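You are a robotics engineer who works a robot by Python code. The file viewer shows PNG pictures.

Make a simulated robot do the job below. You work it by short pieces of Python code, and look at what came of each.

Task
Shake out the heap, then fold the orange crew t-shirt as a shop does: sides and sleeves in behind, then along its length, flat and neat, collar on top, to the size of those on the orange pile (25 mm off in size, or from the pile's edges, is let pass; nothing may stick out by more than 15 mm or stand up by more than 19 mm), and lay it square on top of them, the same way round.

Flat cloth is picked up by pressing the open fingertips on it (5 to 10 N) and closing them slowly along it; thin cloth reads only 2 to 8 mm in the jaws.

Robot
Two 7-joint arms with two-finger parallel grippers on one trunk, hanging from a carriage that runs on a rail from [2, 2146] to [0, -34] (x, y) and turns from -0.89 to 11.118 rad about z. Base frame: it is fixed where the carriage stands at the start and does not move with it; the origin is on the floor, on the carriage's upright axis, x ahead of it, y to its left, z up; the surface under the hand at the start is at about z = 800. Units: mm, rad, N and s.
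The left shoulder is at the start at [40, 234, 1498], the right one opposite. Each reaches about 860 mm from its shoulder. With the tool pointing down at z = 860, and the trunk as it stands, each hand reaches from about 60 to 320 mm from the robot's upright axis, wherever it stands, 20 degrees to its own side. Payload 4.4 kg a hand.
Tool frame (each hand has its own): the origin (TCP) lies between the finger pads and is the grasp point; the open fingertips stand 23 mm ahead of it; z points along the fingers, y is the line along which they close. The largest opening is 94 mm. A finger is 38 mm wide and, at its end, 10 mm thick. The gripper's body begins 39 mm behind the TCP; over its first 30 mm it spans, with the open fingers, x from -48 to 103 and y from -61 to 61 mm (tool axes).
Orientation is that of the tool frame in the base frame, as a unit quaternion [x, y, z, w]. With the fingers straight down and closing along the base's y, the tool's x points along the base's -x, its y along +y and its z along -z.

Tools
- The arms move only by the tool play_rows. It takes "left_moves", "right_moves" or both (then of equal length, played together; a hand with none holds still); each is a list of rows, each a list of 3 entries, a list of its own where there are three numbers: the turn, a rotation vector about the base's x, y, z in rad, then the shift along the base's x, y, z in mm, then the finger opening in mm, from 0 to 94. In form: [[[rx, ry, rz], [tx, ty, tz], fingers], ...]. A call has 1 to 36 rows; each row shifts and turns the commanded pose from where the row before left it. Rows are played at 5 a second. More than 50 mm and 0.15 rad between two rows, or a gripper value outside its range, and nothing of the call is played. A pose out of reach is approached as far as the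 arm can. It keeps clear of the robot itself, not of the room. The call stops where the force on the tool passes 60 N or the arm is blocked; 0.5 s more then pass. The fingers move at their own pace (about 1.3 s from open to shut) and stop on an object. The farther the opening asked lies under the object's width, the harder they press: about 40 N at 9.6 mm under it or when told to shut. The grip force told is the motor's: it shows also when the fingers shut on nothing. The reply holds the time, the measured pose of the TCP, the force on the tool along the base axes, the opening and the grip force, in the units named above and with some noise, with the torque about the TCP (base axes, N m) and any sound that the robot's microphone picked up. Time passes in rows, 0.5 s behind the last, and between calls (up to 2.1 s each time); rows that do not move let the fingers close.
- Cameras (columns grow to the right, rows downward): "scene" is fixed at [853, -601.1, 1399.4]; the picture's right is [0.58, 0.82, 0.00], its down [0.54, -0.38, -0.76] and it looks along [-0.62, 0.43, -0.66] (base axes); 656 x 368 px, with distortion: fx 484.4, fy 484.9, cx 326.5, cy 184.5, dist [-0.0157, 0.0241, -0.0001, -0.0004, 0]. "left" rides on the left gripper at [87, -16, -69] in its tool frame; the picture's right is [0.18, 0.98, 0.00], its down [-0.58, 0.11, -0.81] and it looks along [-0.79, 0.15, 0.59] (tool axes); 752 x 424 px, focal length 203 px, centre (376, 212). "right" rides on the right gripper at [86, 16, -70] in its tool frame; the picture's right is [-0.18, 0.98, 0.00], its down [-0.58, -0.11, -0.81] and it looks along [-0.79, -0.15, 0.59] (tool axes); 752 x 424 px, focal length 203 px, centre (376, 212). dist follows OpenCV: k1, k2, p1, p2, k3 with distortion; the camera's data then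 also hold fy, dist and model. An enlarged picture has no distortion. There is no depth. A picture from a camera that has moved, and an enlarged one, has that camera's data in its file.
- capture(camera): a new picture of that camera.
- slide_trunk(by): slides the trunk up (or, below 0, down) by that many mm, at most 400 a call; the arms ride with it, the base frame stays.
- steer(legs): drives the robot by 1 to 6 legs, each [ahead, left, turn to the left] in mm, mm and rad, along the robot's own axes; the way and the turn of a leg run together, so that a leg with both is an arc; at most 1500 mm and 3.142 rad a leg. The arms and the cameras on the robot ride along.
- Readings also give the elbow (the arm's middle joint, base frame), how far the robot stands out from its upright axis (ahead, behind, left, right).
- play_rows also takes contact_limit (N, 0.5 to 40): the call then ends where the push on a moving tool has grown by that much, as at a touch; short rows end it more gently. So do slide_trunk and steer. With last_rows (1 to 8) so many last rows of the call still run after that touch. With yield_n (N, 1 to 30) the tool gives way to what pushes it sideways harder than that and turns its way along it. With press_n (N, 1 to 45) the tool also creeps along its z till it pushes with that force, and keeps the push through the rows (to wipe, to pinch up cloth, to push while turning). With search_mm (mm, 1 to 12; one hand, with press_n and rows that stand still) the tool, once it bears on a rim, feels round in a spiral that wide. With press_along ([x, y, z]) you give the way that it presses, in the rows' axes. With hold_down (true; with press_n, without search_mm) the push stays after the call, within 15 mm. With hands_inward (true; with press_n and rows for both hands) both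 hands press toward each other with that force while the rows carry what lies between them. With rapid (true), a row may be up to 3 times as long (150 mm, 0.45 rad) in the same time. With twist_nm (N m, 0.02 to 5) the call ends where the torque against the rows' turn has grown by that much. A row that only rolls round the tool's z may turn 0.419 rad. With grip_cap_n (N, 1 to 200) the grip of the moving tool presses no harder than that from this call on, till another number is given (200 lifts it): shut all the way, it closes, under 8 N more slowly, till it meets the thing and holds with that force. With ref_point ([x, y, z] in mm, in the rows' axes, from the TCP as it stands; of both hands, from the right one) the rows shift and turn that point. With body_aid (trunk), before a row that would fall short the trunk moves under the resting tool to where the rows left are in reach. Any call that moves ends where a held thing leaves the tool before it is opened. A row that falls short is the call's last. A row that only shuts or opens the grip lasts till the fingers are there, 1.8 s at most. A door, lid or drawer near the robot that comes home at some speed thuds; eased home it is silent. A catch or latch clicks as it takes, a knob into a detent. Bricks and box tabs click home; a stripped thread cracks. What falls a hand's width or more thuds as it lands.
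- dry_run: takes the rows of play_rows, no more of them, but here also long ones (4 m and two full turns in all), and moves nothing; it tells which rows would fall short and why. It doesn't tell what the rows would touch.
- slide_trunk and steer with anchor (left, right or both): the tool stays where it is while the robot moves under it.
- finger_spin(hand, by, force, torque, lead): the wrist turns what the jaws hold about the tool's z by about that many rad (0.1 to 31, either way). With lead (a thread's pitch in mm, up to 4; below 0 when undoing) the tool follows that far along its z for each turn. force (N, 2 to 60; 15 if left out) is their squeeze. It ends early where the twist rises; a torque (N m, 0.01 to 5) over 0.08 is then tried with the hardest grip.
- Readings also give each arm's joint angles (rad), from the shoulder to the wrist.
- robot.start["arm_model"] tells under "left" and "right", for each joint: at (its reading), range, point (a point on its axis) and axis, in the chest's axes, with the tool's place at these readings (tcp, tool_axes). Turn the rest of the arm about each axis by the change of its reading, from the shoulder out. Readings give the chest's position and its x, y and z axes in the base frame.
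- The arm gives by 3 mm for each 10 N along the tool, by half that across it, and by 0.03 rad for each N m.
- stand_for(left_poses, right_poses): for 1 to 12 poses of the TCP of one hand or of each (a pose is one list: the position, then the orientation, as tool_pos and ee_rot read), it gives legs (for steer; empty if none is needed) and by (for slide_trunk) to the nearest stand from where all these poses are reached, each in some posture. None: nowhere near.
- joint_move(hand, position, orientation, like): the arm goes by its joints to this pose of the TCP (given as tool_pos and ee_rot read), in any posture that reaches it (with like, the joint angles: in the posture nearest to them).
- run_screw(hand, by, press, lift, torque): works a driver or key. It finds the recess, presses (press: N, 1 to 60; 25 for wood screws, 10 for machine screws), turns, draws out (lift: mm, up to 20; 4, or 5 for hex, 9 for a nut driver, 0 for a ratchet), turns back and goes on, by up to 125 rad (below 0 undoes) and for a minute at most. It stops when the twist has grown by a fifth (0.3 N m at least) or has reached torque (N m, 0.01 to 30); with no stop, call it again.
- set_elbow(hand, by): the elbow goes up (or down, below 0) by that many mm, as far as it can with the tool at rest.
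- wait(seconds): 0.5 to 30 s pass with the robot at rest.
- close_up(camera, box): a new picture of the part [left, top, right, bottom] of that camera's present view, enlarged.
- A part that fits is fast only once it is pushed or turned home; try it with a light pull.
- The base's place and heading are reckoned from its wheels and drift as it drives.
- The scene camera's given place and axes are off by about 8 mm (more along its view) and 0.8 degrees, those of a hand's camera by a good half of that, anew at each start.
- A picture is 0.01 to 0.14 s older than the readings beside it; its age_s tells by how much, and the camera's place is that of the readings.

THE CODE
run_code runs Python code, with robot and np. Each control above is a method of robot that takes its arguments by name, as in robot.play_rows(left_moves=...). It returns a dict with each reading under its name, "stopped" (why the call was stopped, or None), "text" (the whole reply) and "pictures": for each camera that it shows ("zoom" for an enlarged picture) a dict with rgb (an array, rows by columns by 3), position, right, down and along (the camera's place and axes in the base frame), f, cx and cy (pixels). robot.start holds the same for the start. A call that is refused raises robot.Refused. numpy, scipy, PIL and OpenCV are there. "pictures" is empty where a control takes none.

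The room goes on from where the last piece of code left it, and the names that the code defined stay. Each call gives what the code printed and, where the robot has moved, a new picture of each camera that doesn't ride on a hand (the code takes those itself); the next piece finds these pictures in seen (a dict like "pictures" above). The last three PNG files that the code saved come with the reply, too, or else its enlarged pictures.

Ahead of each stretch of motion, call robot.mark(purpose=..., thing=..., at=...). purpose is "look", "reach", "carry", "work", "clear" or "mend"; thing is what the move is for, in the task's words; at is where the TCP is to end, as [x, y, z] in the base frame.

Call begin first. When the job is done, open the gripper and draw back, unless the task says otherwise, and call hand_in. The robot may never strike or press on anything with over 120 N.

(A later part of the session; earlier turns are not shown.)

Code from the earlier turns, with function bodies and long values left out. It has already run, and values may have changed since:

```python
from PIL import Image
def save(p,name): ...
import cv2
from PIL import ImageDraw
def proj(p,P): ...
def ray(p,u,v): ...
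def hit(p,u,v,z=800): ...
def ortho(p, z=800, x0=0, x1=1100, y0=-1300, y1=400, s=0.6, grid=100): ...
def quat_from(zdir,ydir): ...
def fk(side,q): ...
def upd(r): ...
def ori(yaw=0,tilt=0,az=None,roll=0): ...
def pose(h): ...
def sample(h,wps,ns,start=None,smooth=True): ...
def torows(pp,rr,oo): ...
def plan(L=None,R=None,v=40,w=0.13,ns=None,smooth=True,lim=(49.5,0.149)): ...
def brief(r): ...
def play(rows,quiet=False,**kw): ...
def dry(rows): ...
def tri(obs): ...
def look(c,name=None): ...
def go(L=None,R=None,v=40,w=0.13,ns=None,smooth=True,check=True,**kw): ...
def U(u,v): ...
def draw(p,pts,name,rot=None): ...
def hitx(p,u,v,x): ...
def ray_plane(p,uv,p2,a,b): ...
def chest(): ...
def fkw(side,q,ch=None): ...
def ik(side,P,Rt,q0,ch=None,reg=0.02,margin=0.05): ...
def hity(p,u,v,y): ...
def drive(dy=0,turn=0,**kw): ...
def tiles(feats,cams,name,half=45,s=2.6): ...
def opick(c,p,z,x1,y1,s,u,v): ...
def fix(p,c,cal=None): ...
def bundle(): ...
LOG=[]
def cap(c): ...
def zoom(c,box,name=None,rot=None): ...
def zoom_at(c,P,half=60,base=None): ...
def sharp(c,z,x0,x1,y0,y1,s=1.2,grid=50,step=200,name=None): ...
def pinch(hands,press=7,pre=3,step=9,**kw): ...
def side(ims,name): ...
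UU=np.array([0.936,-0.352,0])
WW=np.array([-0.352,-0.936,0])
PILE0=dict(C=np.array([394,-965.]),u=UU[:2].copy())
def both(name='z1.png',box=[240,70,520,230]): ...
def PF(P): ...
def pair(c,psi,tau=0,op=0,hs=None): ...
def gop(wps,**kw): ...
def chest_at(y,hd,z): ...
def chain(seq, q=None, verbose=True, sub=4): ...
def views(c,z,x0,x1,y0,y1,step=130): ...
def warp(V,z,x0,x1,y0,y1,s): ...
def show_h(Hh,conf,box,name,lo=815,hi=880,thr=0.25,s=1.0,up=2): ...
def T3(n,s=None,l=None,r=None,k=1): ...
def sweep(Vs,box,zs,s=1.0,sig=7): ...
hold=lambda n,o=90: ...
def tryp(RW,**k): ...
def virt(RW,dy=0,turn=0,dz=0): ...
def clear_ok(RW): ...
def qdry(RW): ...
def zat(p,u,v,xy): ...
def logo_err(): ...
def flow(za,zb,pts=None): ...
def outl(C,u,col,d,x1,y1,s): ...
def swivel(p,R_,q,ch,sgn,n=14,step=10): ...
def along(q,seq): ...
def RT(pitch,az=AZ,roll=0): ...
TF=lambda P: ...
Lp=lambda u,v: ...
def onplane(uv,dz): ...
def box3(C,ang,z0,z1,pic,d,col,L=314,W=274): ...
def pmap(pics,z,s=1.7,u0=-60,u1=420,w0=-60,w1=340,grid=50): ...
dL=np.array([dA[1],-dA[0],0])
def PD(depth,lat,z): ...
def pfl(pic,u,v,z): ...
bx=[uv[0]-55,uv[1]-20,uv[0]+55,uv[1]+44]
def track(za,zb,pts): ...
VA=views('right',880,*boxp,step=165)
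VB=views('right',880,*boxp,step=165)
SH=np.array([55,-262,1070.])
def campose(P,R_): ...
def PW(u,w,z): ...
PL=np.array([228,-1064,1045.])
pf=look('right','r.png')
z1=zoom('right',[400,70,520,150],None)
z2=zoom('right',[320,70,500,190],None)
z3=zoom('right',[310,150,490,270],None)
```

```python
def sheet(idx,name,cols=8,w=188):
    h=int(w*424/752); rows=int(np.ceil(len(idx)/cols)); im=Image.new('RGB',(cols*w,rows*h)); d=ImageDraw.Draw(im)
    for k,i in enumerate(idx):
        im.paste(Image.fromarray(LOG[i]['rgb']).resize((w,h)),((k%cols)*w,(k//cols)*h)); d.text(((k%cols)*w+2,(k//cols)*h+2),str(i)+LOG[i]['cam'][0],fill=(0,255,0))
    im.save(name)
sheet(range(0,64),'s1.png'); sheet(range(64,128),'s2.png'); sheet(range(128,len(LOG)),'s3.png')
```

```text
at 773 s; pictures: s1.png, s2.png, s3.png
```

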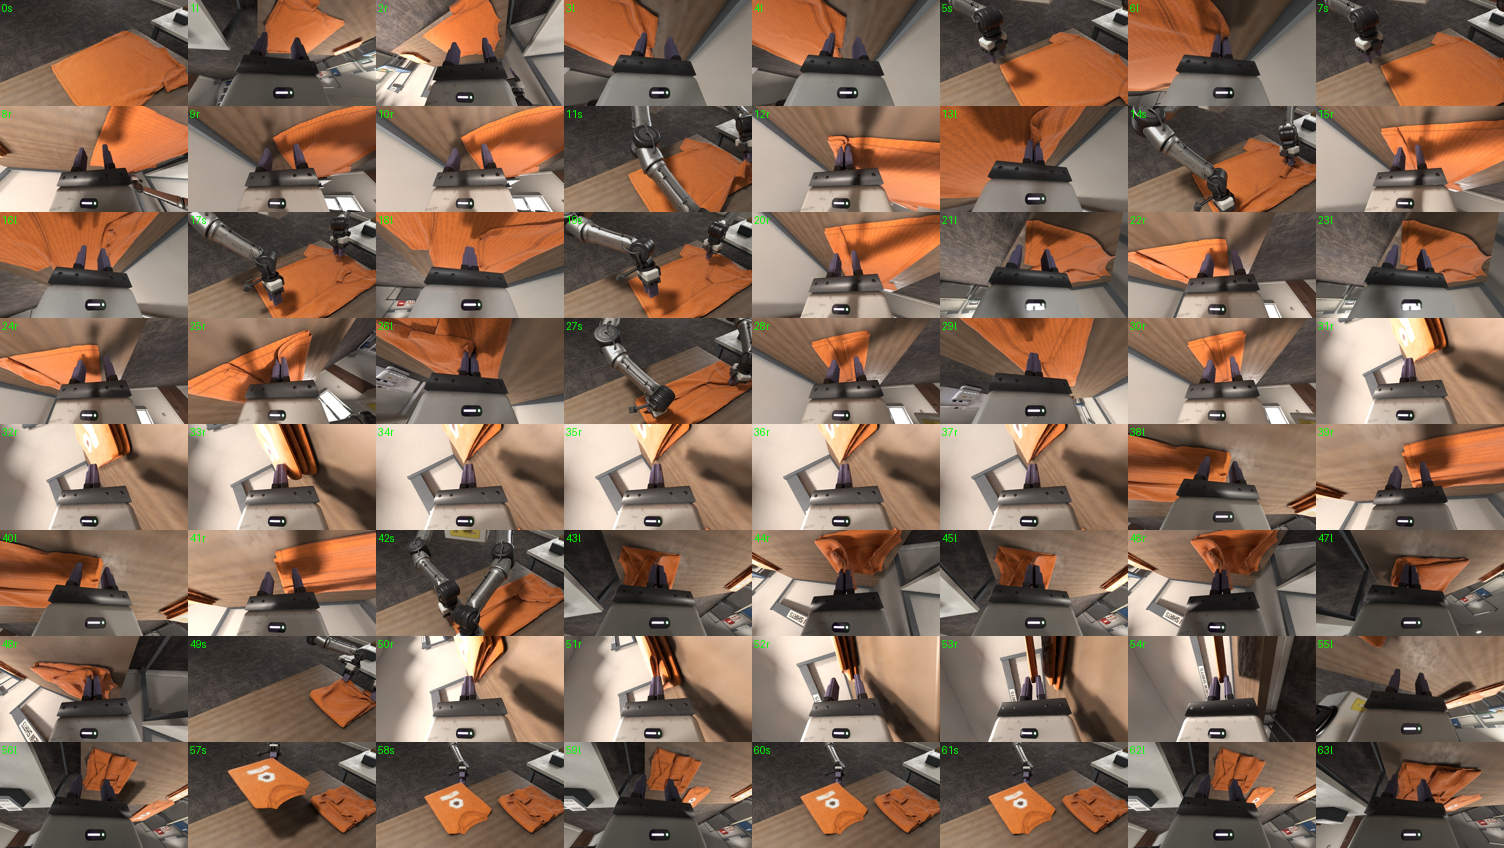

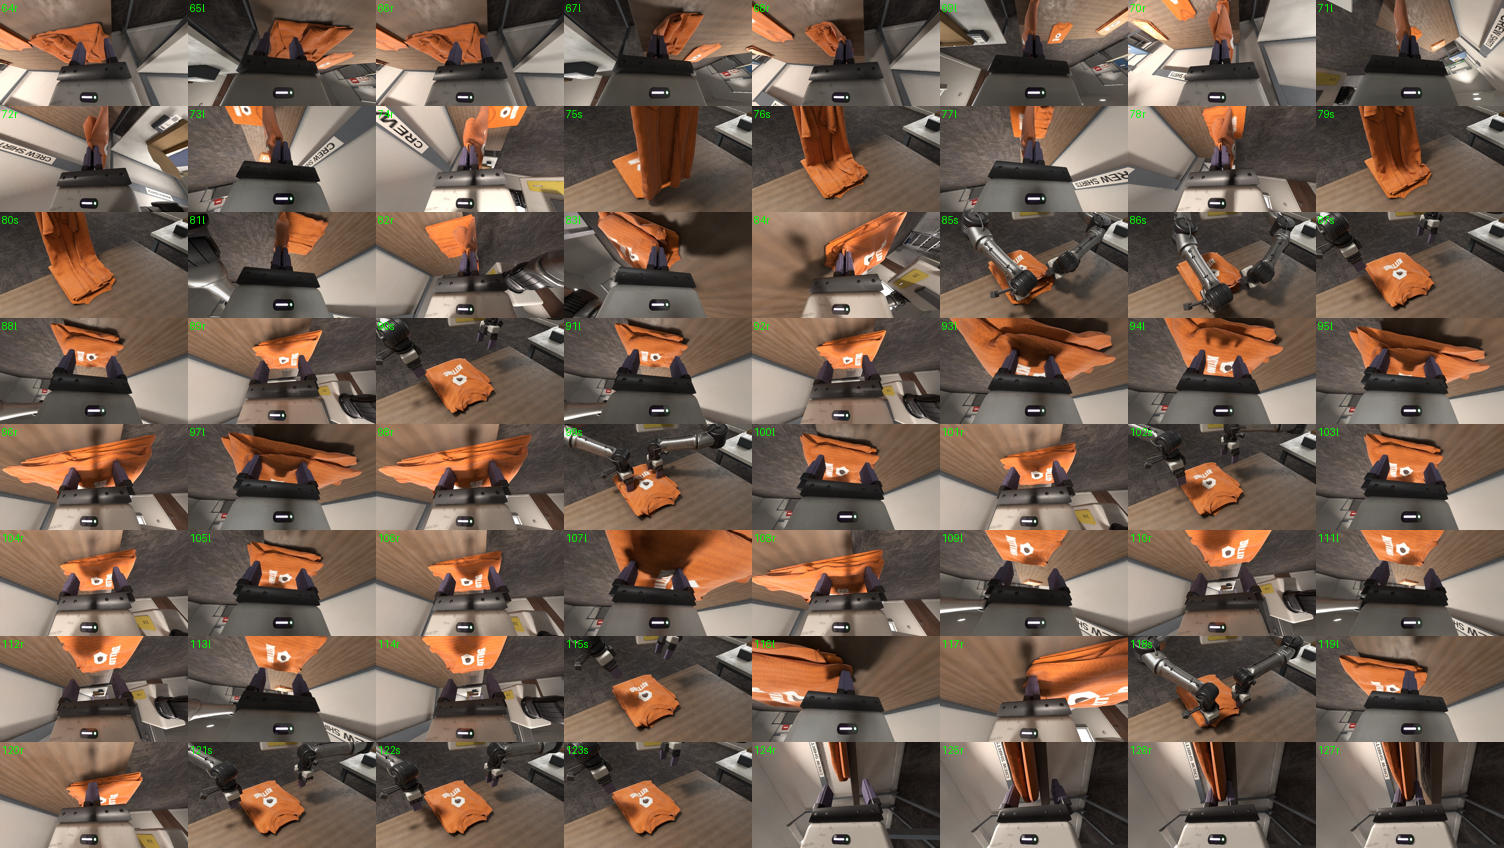

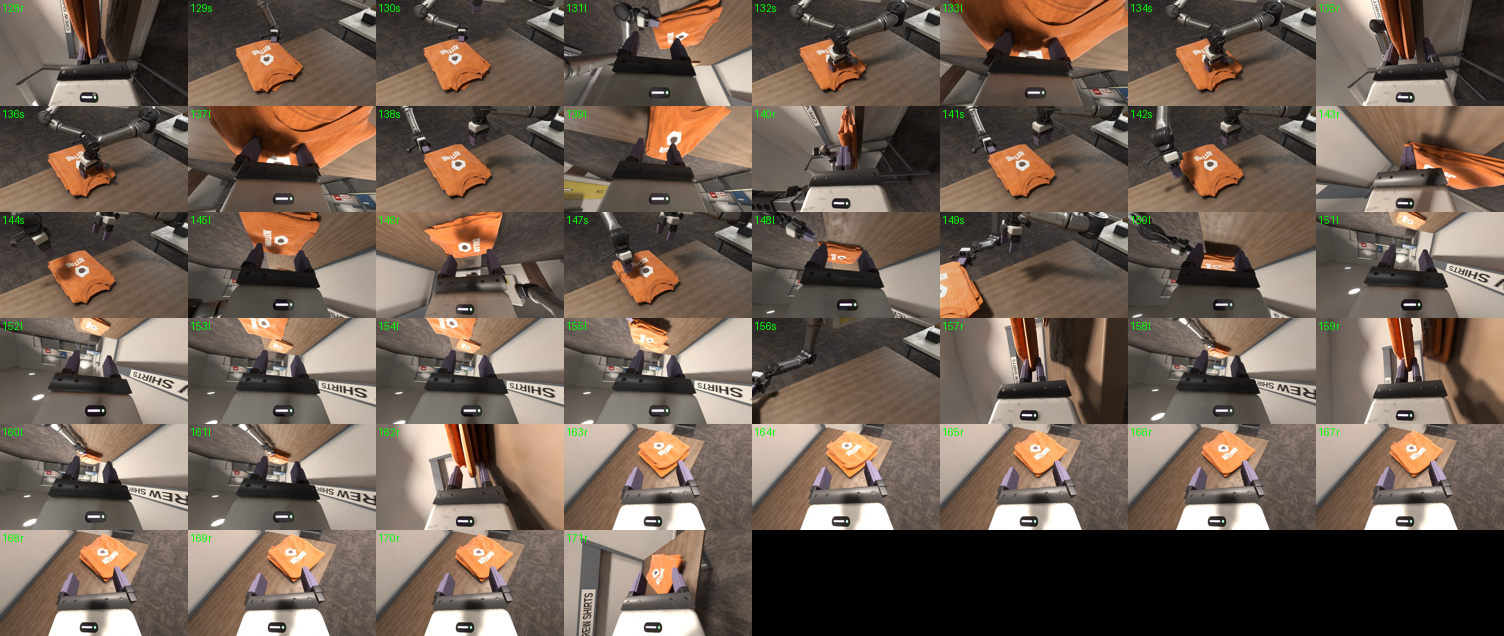

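```python
def topmap(p,z,x0,x1,y0,y1,s=1.4):
    xs=x1-(np.arange(int((x1-x0)*s))+.5)/s; ys=y1-(np.arange(int((y1-y0)*s))+.5)/s
    Y,X=np.meshgrid(ys,xs); P=np.stack([X,Y,np.full_like(X,z)],-1)
    q=np.nan_to_num(proj(p,P),nan=-10).astype(np.float32)
    A=cv2.remap(p['rgb'],q[...,0],q[...,1],cv2.INTER_CUBIC); im=Image.fromarray(A); d=ImageDraw.Draw(im,'RGBA')
    for x in range(int(np.ceil(x0/50))*50,x1,50): d.line([(0,(x1-x)*s),(im.size[0],(x1-x)*s)],fill=(0,255,255,70)); d.text((2,(x1-x)*s),str(x),fill=(0,255,255))
    for y in range(int(np.ceil(y0/50))*50,y1,50): d.line([((y1-y)*s,0),((y1-y)*s,im.size[1])],fill=(0,255,255,70)); d.text(((y1-y)*s+2,2),str(y),fill=(0,255,255))
    return im,A
im,A=topmap(LOG[60],817,180,680,-450,30,1.5)
im2,A2=topmap(LOG[123],838,180,680,-450,30,1.5)
side([im,im2],'pm.png')
m=((A[...,0].astype(int)-A[...,2]>90)|(A.sum(2)>560)).astype(np.uint8)
n,lab,st,_=cv2.connectedComponentsWithStats(m); k=1+st[1:,4].argmax()
c=max(cv2.findContours((lab==k).astype(np.uint8),cv2.RETR_EXTERNAL,cv2.CHAIN_APPROX_NONE)[0],key=len)
rc=cv2.minAreaRect(c); print(np.array(rc[1])/1.5,rc[2])
```

```text
[353.33 258.67] 90.0
at 773 s; pictures: pm.png
```

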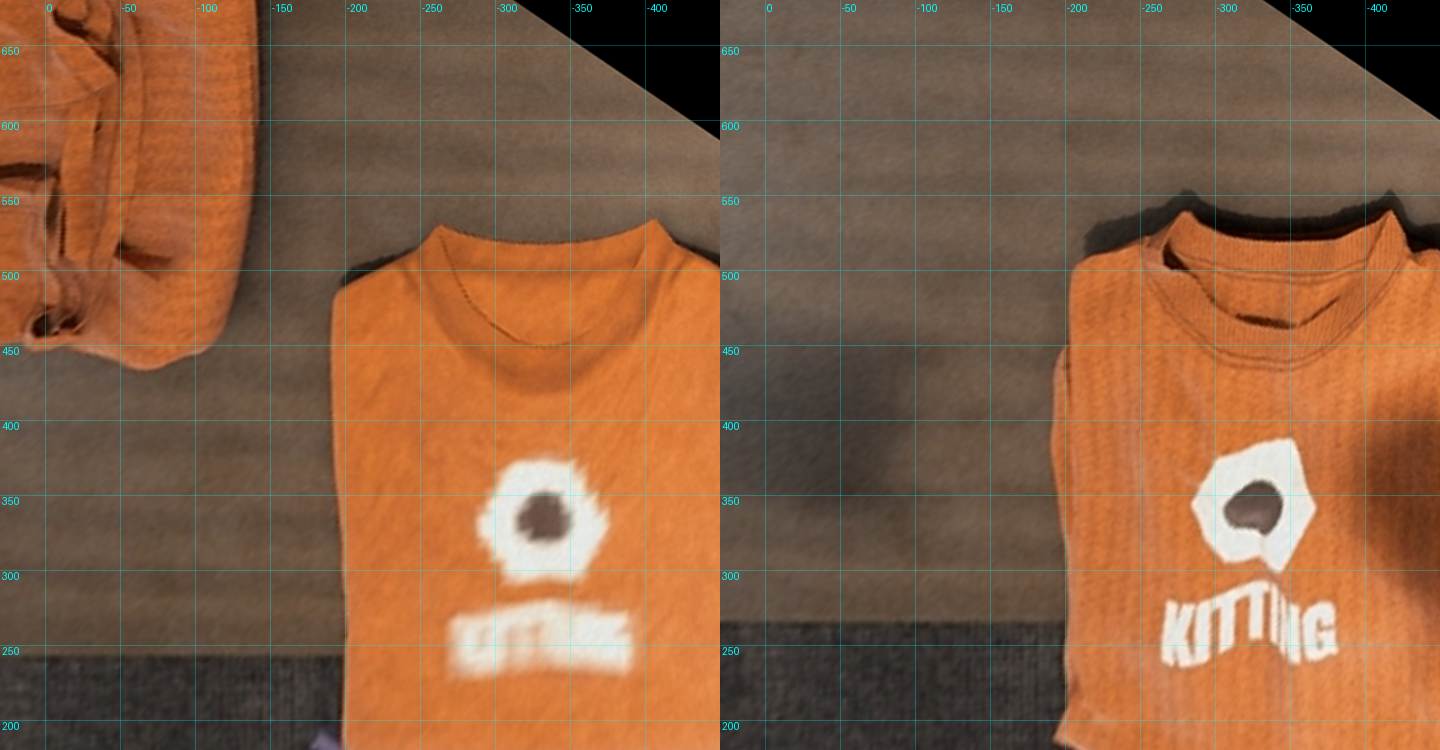

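```python
im,A=topmap(LOG[60],817,130,600,-540,-140,1.7)
im2,A2=topmap(LOG[147-3],838,130,600,-540,-140,1.7)
side([im,im2],'pm.png')
m=((A[...,0].astype(int)-A[...,2]>90)|(A.sum(2)>560)).astype(np.uint8)
n,lab,st,_=cv2.connectedComponentsWithStats(m); k=1+st[1:,4].argmax()
c=max(cv2.findContours((lab==k).astype(np.uint8),cv2.RETR_EXTERNAL,cv2.CHAIN_APPROX_NONE)[0],key=len)
rc=cv2.minAreaRect(c); print(np.array(rc[1])/1.7,rc[2])
cs=c[:,0,:]/1.7; SLAB=np.stack([600-cs[:,1],-140-cs[:,0]],1)
print(np.round(cv2.approxPolyDP(SLAB.astype(np.float32)[:,None],2.0,True)[:,0]).tolist())
```

```text
[361.09 279.11] 89.62552642822266
[[534.0, -407.0], [520.0, -367.0], [517.0, -334.0], [521.0, -292.0], [529.0, -263.0], [511.0, -246.0], [484.0, -195.0], [467.0, -191.0], [434.0, -191.0], [263.0, -202.0], [189.0, -199.0], [181.0, -202.0], [176.0, -207.0], [172.0, -244.0], [175.0, -452.0], [177.0, -464.0], [181.0, -468.0], [479.0, -469.0], [493.0, -463.0], [516.0, -421.0]]
at 773 s; pictures: pm.png
```

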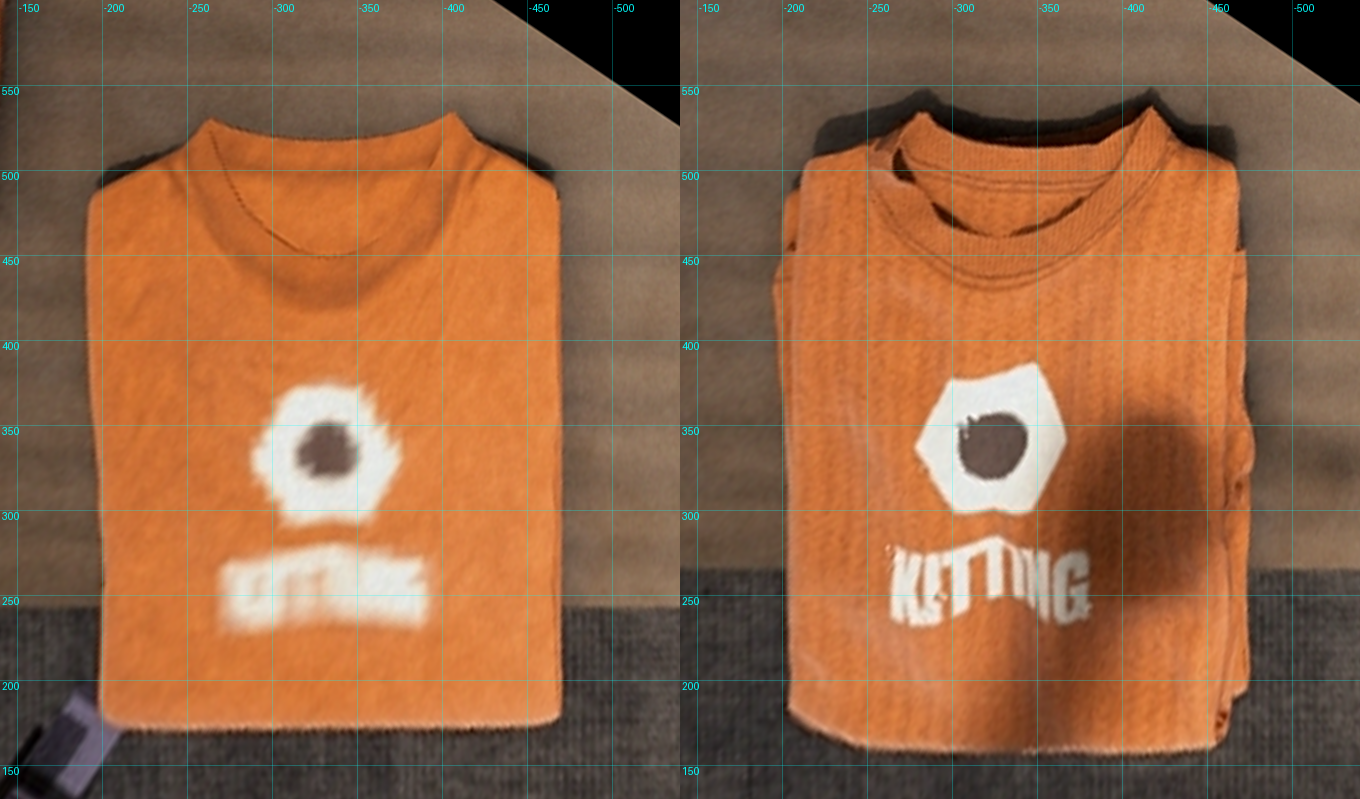

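```python
RP=RT(10,-55.5,0); M=RP.as_matrix(); print(np.round(M,2))
ydn=M[:,1] if M[2,1]<0 else -M[:,1]
OPN=76
def tcp_for(u,w,z):  # leading (left) corner of the lower fingertip
    return PW(u,w,z)-23*M[:,2]-(OPN/2+5)*ydn+17*dL
P0=tcp_for(-48,84,847.5); P1=tcp_for(8,90,847.5)
print(P0,P1,np.linalg.norm(P1-162*M[:,2]-SH))
mid=P0+[-18,-4,55]
print(qdry([(mid,RP,OPN),(P0,RP,OPN),(P1,RP,OPN)]))
```

```text
[[-0.82 -0.1   0.56]
 [-0.57  0.14 -0.81]
 [ 0.   -0.98 -0.17]]
[  296.89 -1023.84   893.84] [  347.2  -1049.17   893.84] 701.8408780114942
('every row is in reach', 11)
at 773 s; pictures: scene
```

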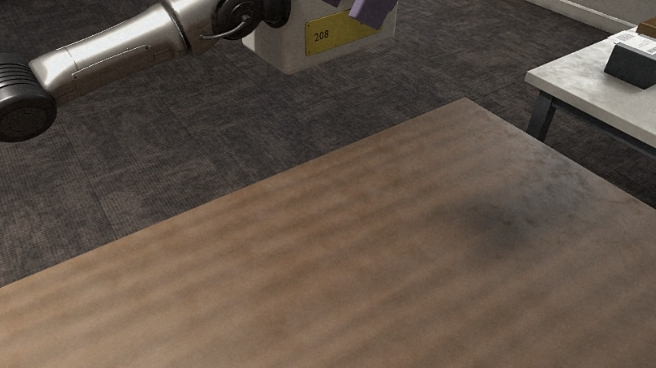

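```python
P0=tcp_for(-50,75,847.5); P1=tcp_for(8,81,847.5)
print(P0,P1,np.linalg.norm(P1-162*M[:,2]-SH))
robot.mark(purpose='reach',thing='top shirt of the orange pile, at its fold end',at=P0.tolist())
r=go(R=[(P0+[-20,-2,50],RP,OPN),(P0,RP,OPN)],v=[30,16])
pq=look('right','r.png'); pz=zoom('left',bx,'lz.png')
```

```text
[  298.19 -1014.72   893.84] [  350.37 -1040.75   893.84] 694.9052797668725
dry 11 rows: every row is in reach
L [456.0, -301.0, 1215.7] z[-0.0, -0.53, -0.85] y[1.0, 0.0, -0.0] F[1.2, 0.4, 2.2] op 59.5 g 0.1 el [340.0, 50.0, 1202.0] q [1.93, -0.41, -1.06, 0.83, 1.75, -1.52, -0.26]
R [298.5, -1014.2, 892.6] z[0.56, -0.81, -0.18] y[-0.1, 0.15, -0.98] F[-1.4, -3.2, 2.4] op 75.6 g 0.1 el [106.0, -577.0, 870.0] q [0.1, 0.93, 1.2, 0.91, -2.37, 0.51, 1.01]
t 775.2 base [1.0, -27.5, 0.06] chest 1069.8 stopped None ["right joints allow a turn about the tool's z of: [2.793, -5.585]"]
at 775 s; pictures: scene, r.png, lz.png
```

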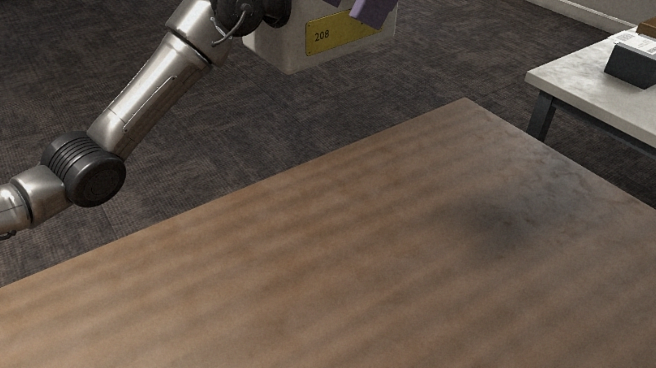

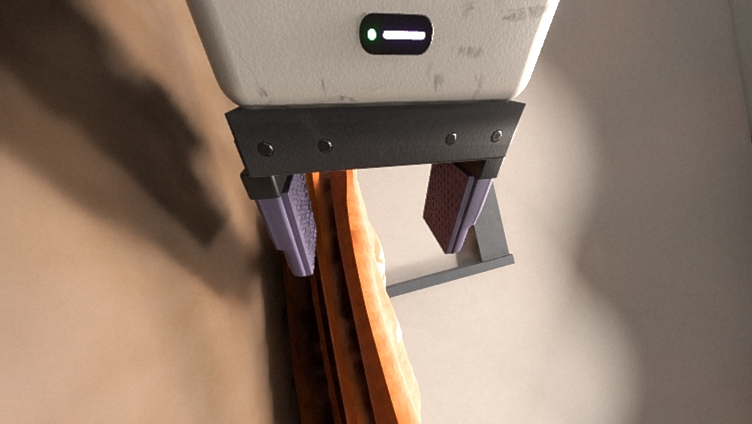

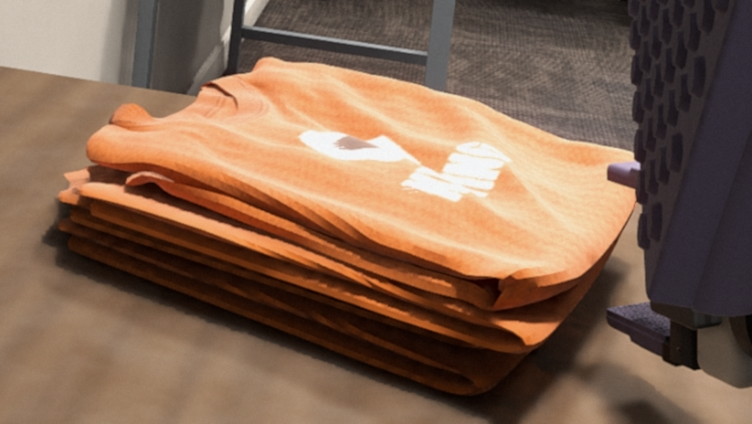

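```python
def front(pics,u,w0=-20,w1=290,z0=790,z1=920,s=4):
    ws=w0+(np.arange(int((w1-w0)*s))+.5)/s; zs=z1-(np.arange(int((z1-z0)*s))+.5)/s
    Wg,Zg=np.meshgrid(ws,zs); P=np.zeros(Wg.shape+(3,)); P[...,:2]=PILE0['C']+u*UU[:2]+Wg[...,None]*WW[:2]; P[...,2]=Zg
    A=np.zeros(Wg.shape+(3,),np.uint8)
    for p_ in pics:
        q=np.nan_to_num(proj(p_,P),nan=-10).astype(np.float32); h_,w_=p_['rgb'].shape[:2]
        m=(q[...,0]>2)&(q[...,0]<w_-3)&(q[...,1]>2)&(q[...,1]<h_-3)
        A[m]=cv2.remap(p_['rgb'],q[...,0],q[...,1],cv2.INTER_CUBIC)[m]
    A=(255*(A/255.)**0.6).astype(np.uint8)
    im=Image.fromarray(A); d=ImageDraw.Draw(im,'RGBA')
    for z in range(800,z1,20): d.line([(0,(z1-z)*s),(im.size[0],(z1-z)*s)],fill=(0,255,255,70)); d.text((2,(z1-z)*s),str(z),fill=(0,255,255))
    for w in range(0,w1,50): d.line([((w-w0)*s,0),((w-w0)*s,im.size[1])],fill=(0,255,255,70)); d.text(((w-w0)*s+2,2),str(w),fill=(0,255,255))
    return im
zq=zoom('right',[300,0,560,260],None)
print(PF(pq['position']),pq['position'])
front([pq,zq],-26).save('fr.png')
```

```text
[-180.61  110.46] [  186.07 -1004.82   889.03]
at 775 s; pictures: fr.png
```

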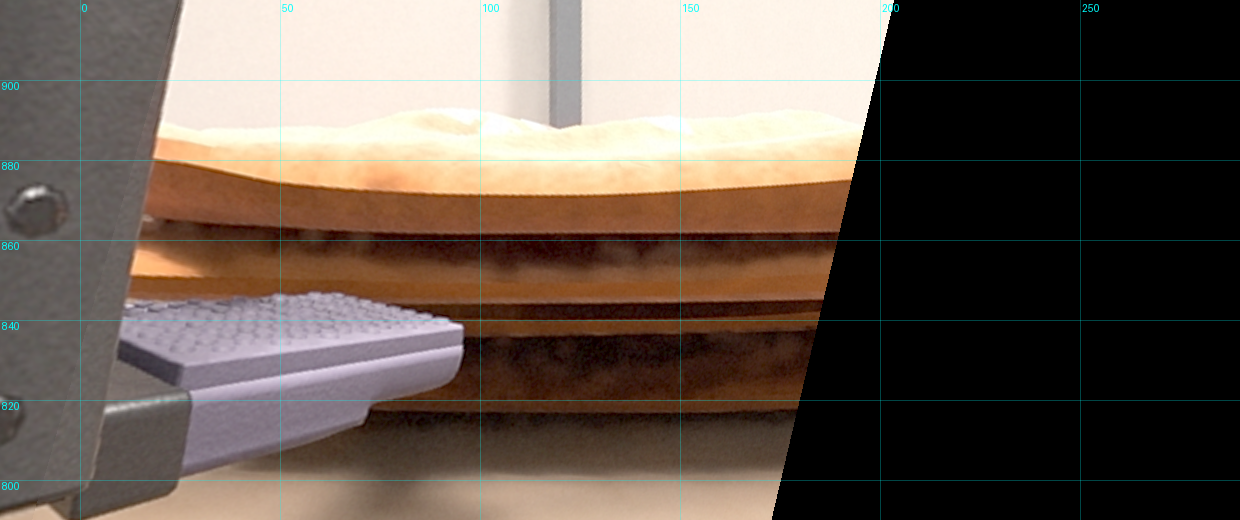

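```python
u0,u1,w0,w1=-50,340,-30,300
Wg,Ug=np.meshgrid(np.arange(w0,w1)+.5,u1-np.arange(u1-u0)-.5)
XY=PILE0['C']+Ug[...,None]*UU[:2]+Wg[...,None]*WW[:2]
def pwarp(pics,z):
    P=np.dstack([XY,np.broadcast_to(z,Ug.shape)]); A=np.zeros(Ug.shape+(3,),np.float32); best=np.zeros(Ug.shape)
    for p_ in pics:
        q=np.nan_to_num(proj(p_,P),nan=-10).astype(np.float32); h_,w_=p_['rgb'].shape[:2]
        mg=np.minimum(np.minimum(q[...,0],w_-1-q[...,0]),np.minimum(q[...,1],h_-1-q[...,1]))
        m=mg>best+1
        src=p_.get('bl'); 
        if src is None: src=p_['bl']=cv2.GaussianBlur(p_['rgb'],(0,0),0.8)
        A[m]=cv2.remap(src,q[...,0],q[...,1],cv2.INTER_LINEAR)[m]; best[m]=mg[m]
    return A
def feat(A,s1=1.3,s2=4.5):
    g=np.log(A.sum(2)+20); m=cv2.erode(((A[...,0]>A[...,2]+4)|(A.sum(2)>700)).astype(np.float32),np.ones((3,3)))
    g=cv2.GaussianBlur(g,(0,0),s1)-cv2.GaussianBlur(g,(0,0),s2)
    return m*g/np.sqrt(cv2.GaussianBlur(g*g,(0,0),4)+3e-6)
def psweep(VV,zs,sig=7):
    C=[]
    for z in zs:
        G=[feat(pwarp(V,z)) for V in VV]
        C.append(sum(cv2.GaussianBlur(G[i]*G[j],(0,0),sig) for i in range(len(G)) for j in range(i))/(len(G)*(len(G)-1)/2))
    C=np.array(C); return np.array(zs)[C.argmax(0)],C.max(0),C
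def pshow(Hh,conf,thr=0.2,lo=860,hi=900,up=2,bg=None):
    im=cv2.applyColorMap(np.clip((Hh-lo)/(hi-lo)*255,0,255).astype(np.uint8),cv2.COLORMAP_JET)[...,::-1].copy(); im[conf<thr]=0
    im=Image.fromarray(im).resize((im.shape[1]*up,im.shape[0]*up),0); d=ImageDraw.Draw(im)
    for i in range(10,Hh.shape[0],20):
        for j in range(10,Hh.shape[1],20):
            if conf[i,j]>thr: d.text((j*up-6,i*up-5),'%d'%(Hh[i,j]-800),fill=(0,0,0))
    for u in range(0,u1,50): d.text((0,(u1-u)*up),str(u),fill=(255,255,255))
    for w in range(0,w1,50): d.text(((w-w0)*up,0),str(w),fill=(255,255,255))
    return im
PA=[v[0] for v in VA]; PB=[v[0] for v in VB]; PC=[z2,z3]
zs=np.arange(856,906,1.)
H1,c1,C1=psweep([PA,PB,PC],zs); H2,c2,C2=psweep([PA,PB],zs)
side([pshow(H1,c1),pshow(H2,c2)],'h.png')
```

```text
at 775 s; pictures: h.png
```

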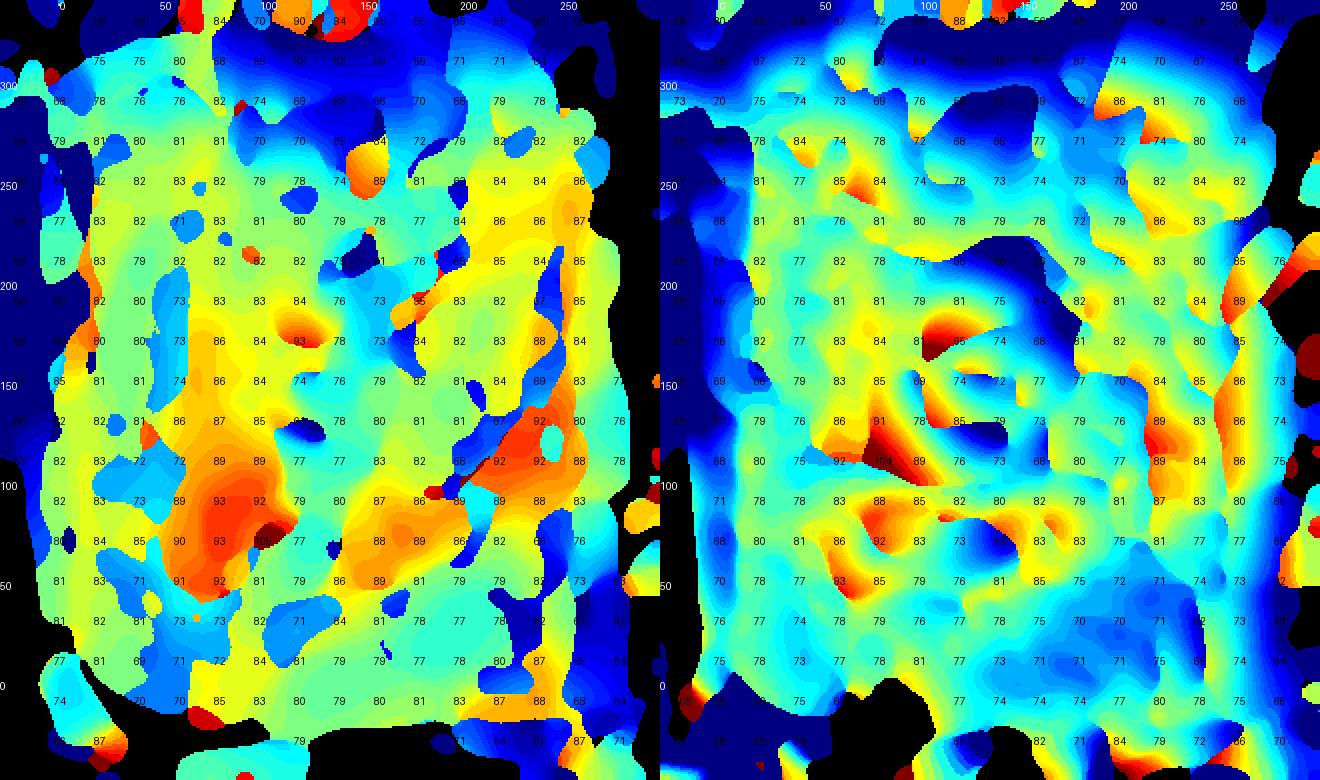

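```python
ims=[Image.fromarray(LOG[i]['rgb']) for i in (150,157,159,163)]
im=Image.new('RGB',(1504,848))
for k,i_ in enumerate(ims): im.paste(i_,((k%2)*752,(k//2)*424))
im.save('s1.png')
a=pmap([z2,z1],874,s=4,u0=20,u1=260,w0=200,w1=310,grid=10)
b=pmap(PB,886,s=4,u0=20,u1=260,w0=200,w1=310,grid=10)
side([a,b],'pm.png')
```

```text
at 775 s; pictures: s1.png, pm.png
```

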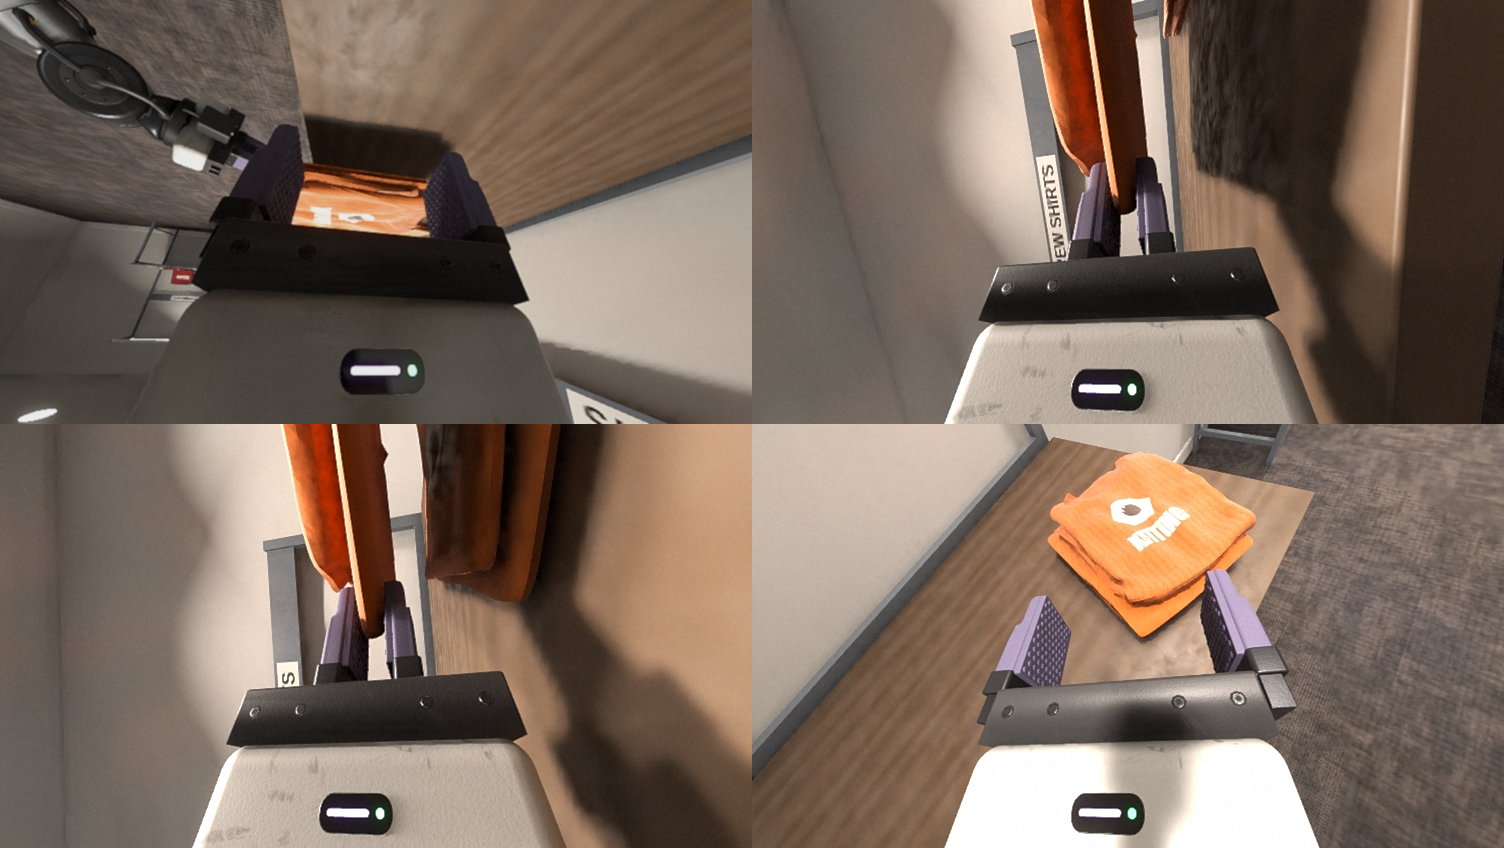

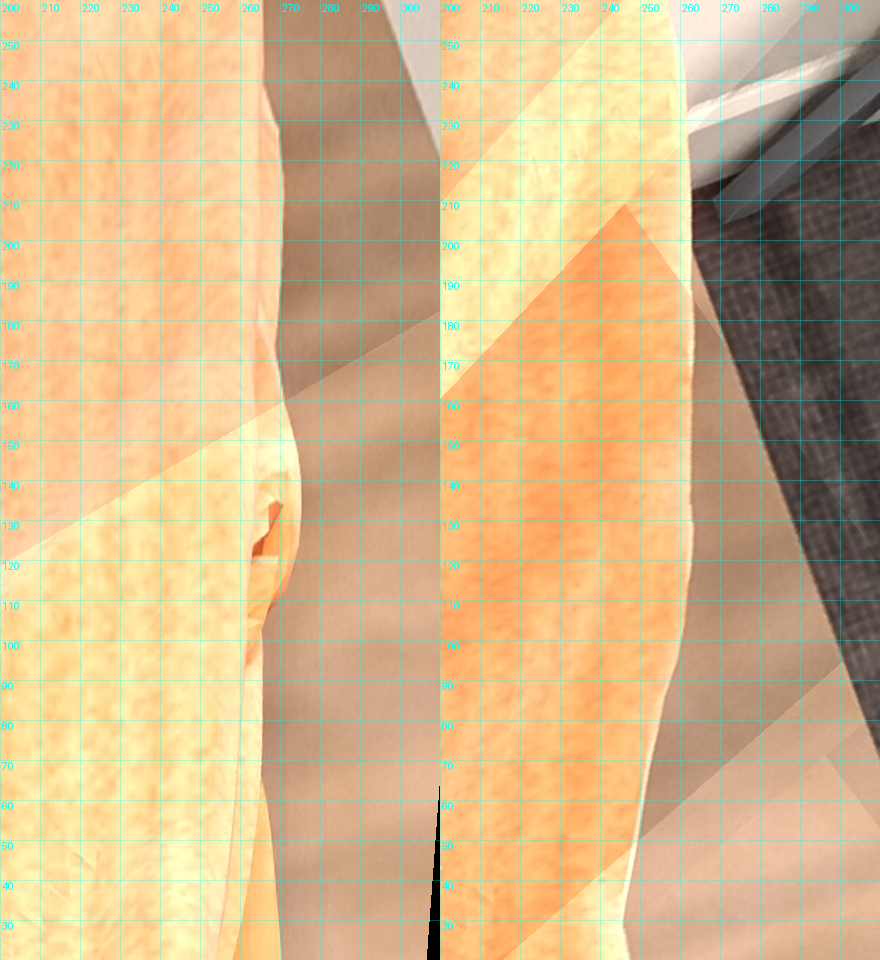

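```python
P1=tcp_for(6,81,848)
robot.mark(purpose='work',thing='top shirt of the orange pile with the folded t-shirt on it: push it square onto the pile',at=P1.tolist())
r=go(R=[(P1,RP,OPN)],ns=[14],contact_limit=12)
pq2=look('right','r.png'); pz2=zoom('left',bx,'lz.png')
zq2=zoom('right',[300,0,560,260],None)
print(PF(pq2['position']),pq2['position'])
front([pq2,zq2],6).save('fr.png')
```

```text
dry 14 rows: every row is in reach
L [455.7, -301.2, 1215.6] z[-0.0, -0.53, -0.85] y[1.0, 0.0, -0.0] F[1.4, 0.2, 2.1] op 59.5 g 0.0 el [340.0, 50.0, 1202.0] q [1.93, -0.41, -1.06, 0.83, 1.75, -1.52, -0.26]
R [347.6, -1039.5, 895.1] z[0.55, -0.81, -0.17] y[-0.1, 0.14, -0.99] F[-5.2, -0.4, 3.2] op 75.2 g 0.3 el [148.0, -600.0, 933.0] q [0.35, 1.08, 0.94, 0.53, -2.16, 0.33, 0.78]
t 778.5 base [1.0, -27.5, 0.06] chest 1069.9 stopped None ["right joints allow a turn about the tool's z of: [2.967, -5.585]"]
[-126.04  115.8 ] [  235.27 -1029.02   891.54]
at 779 s; pictures: scene, r.png, lz.png, fr.png
```

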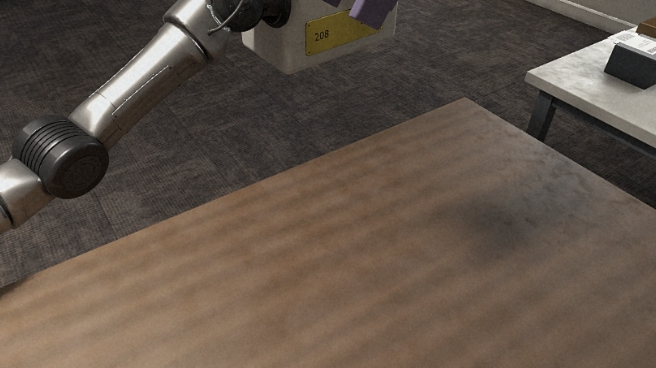

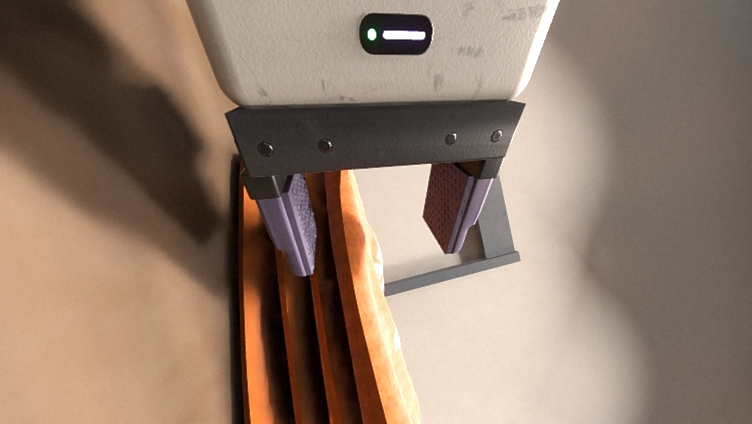

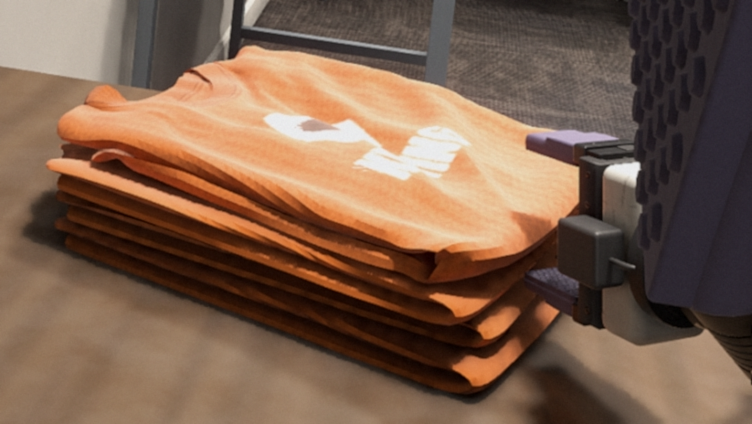

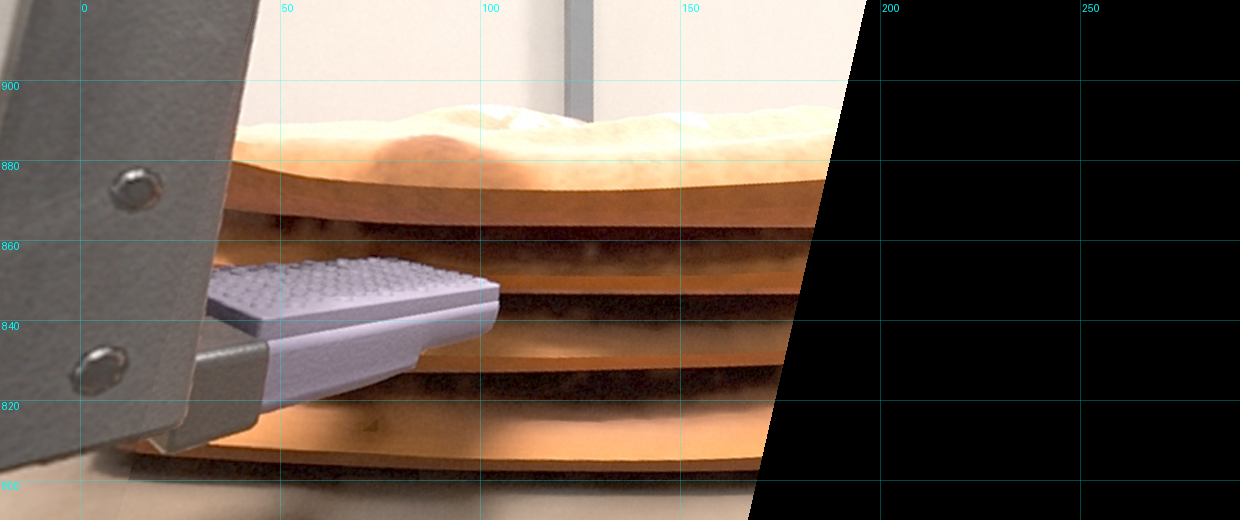

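```python
def pfh(p,u,v,z):
    if p['down'][2]>0: u,v=U(u,v)
    return np.round(PF(hit(p,u,v,z)),1)
print('top near before',pfh(pz,528,343,849),'after',pfh(pz2,457,318,849))
print('mid near',pfh(pz2,482,342,829.3),'bottom near',pfh(pz2,478,388,809.6))
print('top far before',pfh(pz,79,193,853),'after',pfh(pz2,47,165,853))
print('mid far',pfh(pz2,57,197,833),'bottom far',pfh(pz2,58,226,813))
zz=zoom('left',[300,115,370,165],'lz.png'); zz2=zoom('left',[350,135,410,175],'lz2.png')
```

```text
top near before [-23.3  -5.9] after [19.8 -5.7]
mid near [ 9.5 14.9] bottom near [ 3.8 -0.6]
top far before [283.5 -26.2] after [328.1  -3.7]
mid far [317.1  -3.5] bottom far [314.   -3.5]
at 779 s; pictures: lz.png, lz2.png
```

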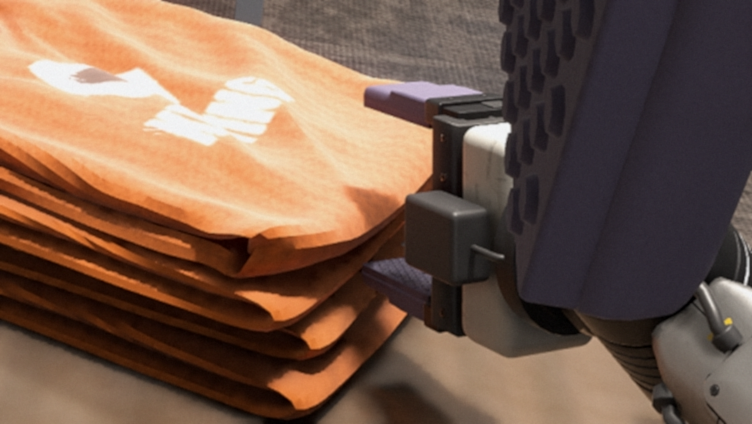

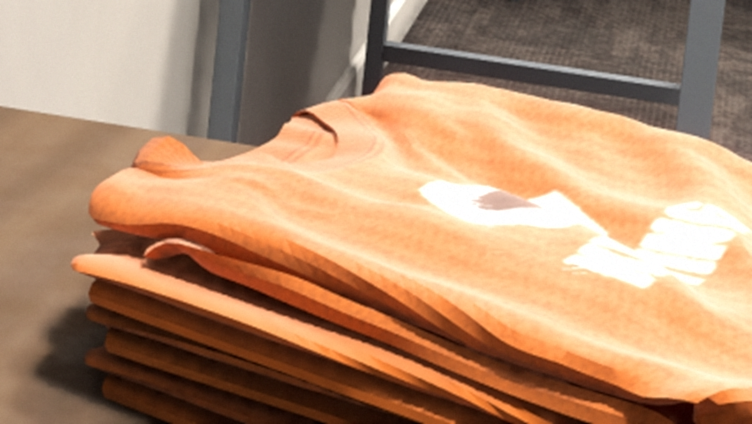

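```python
p,_=pose('right')
PL2=np.array([238,-1056,1050.])
robot.mark(purpose='clear',thing='orange pile',at=PL2.tolist())
r=go(R=[(p-32*UU+[0,0,2],RP,OPN),(p-60*UU+[0,0,60],RP,90),(PL2,RT(16,-55.5,-55),94)],v=[20,30,35])
pf2=look('right','r.png')
q=proj(pf2,np.array([PW(u,w,z) for u in(-20,380) for w in(-30,310) for z in(810,890)])); print(q.min(0),q.max(0),PF(pf2['position']),pf2['position'])
def tiles(c,base,z=872,n=2):
    out=[]
    us=np.linspace(-30,380,n+1); ws=np.linspace(-30,320,n+1)
    for i in range(n):
        for j in range(n):
            q=proj(base,np.array([PW(u,w,z) for u in us[i:i+2] for w in ws[j:j+2]])); l,t=q.min(0)-6; r_,b=q.max(0)+6
            out.append(zoom(c,[max(l,0),max(t,0),min(r_,752),min(b,424)]))
    return out
PF2=tiles('right',pf2)
def pimg(pics,z,**k): return pmap([pics[i] for i in range(len(pics))],z,**k)
side([pmap([pf2]+PF2,853),pmap([pf2]+PF2,876)],'pm.png')
```

```text
dry 13 rows: every row is in reach
L [455.8, -300.9, 1215.6] z[-0.0, -0.53, -0.85] y[1.0, 0.0, -0.0] F[1.7, -1.3, 3.2] op 59.5 g 0.0 el [340.0, 50.0, 1202.0] q [1.93, -0.41, -1.06, 0.83, 1.75, -1.52, -0.26]
R [238.9, -1055.6, 1049.3] z[0.55, -0.79, -0.28] y[-0.76, -0.34, -0.55] F[0.2, -1.4, 2.3] op 93.1 g 0.0 el [60.0, -630.0, 994.0] q [-0.31, 1.28, 1.39, 0.77, -2.23, 0.73, 0.24]
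t 781.8 base [1.0, -27.5, 0.06] chest 1069.8 stopped None ["right joints allow a turn about the tool's z of: [3.142, -3.316]"]
[293.16  68.81] [504.9  288.45] [-190.77  163.48] [  157.89 -1050.87  1128.3 ]
at 782 s; pictures: scene, r.png, pm.png
```

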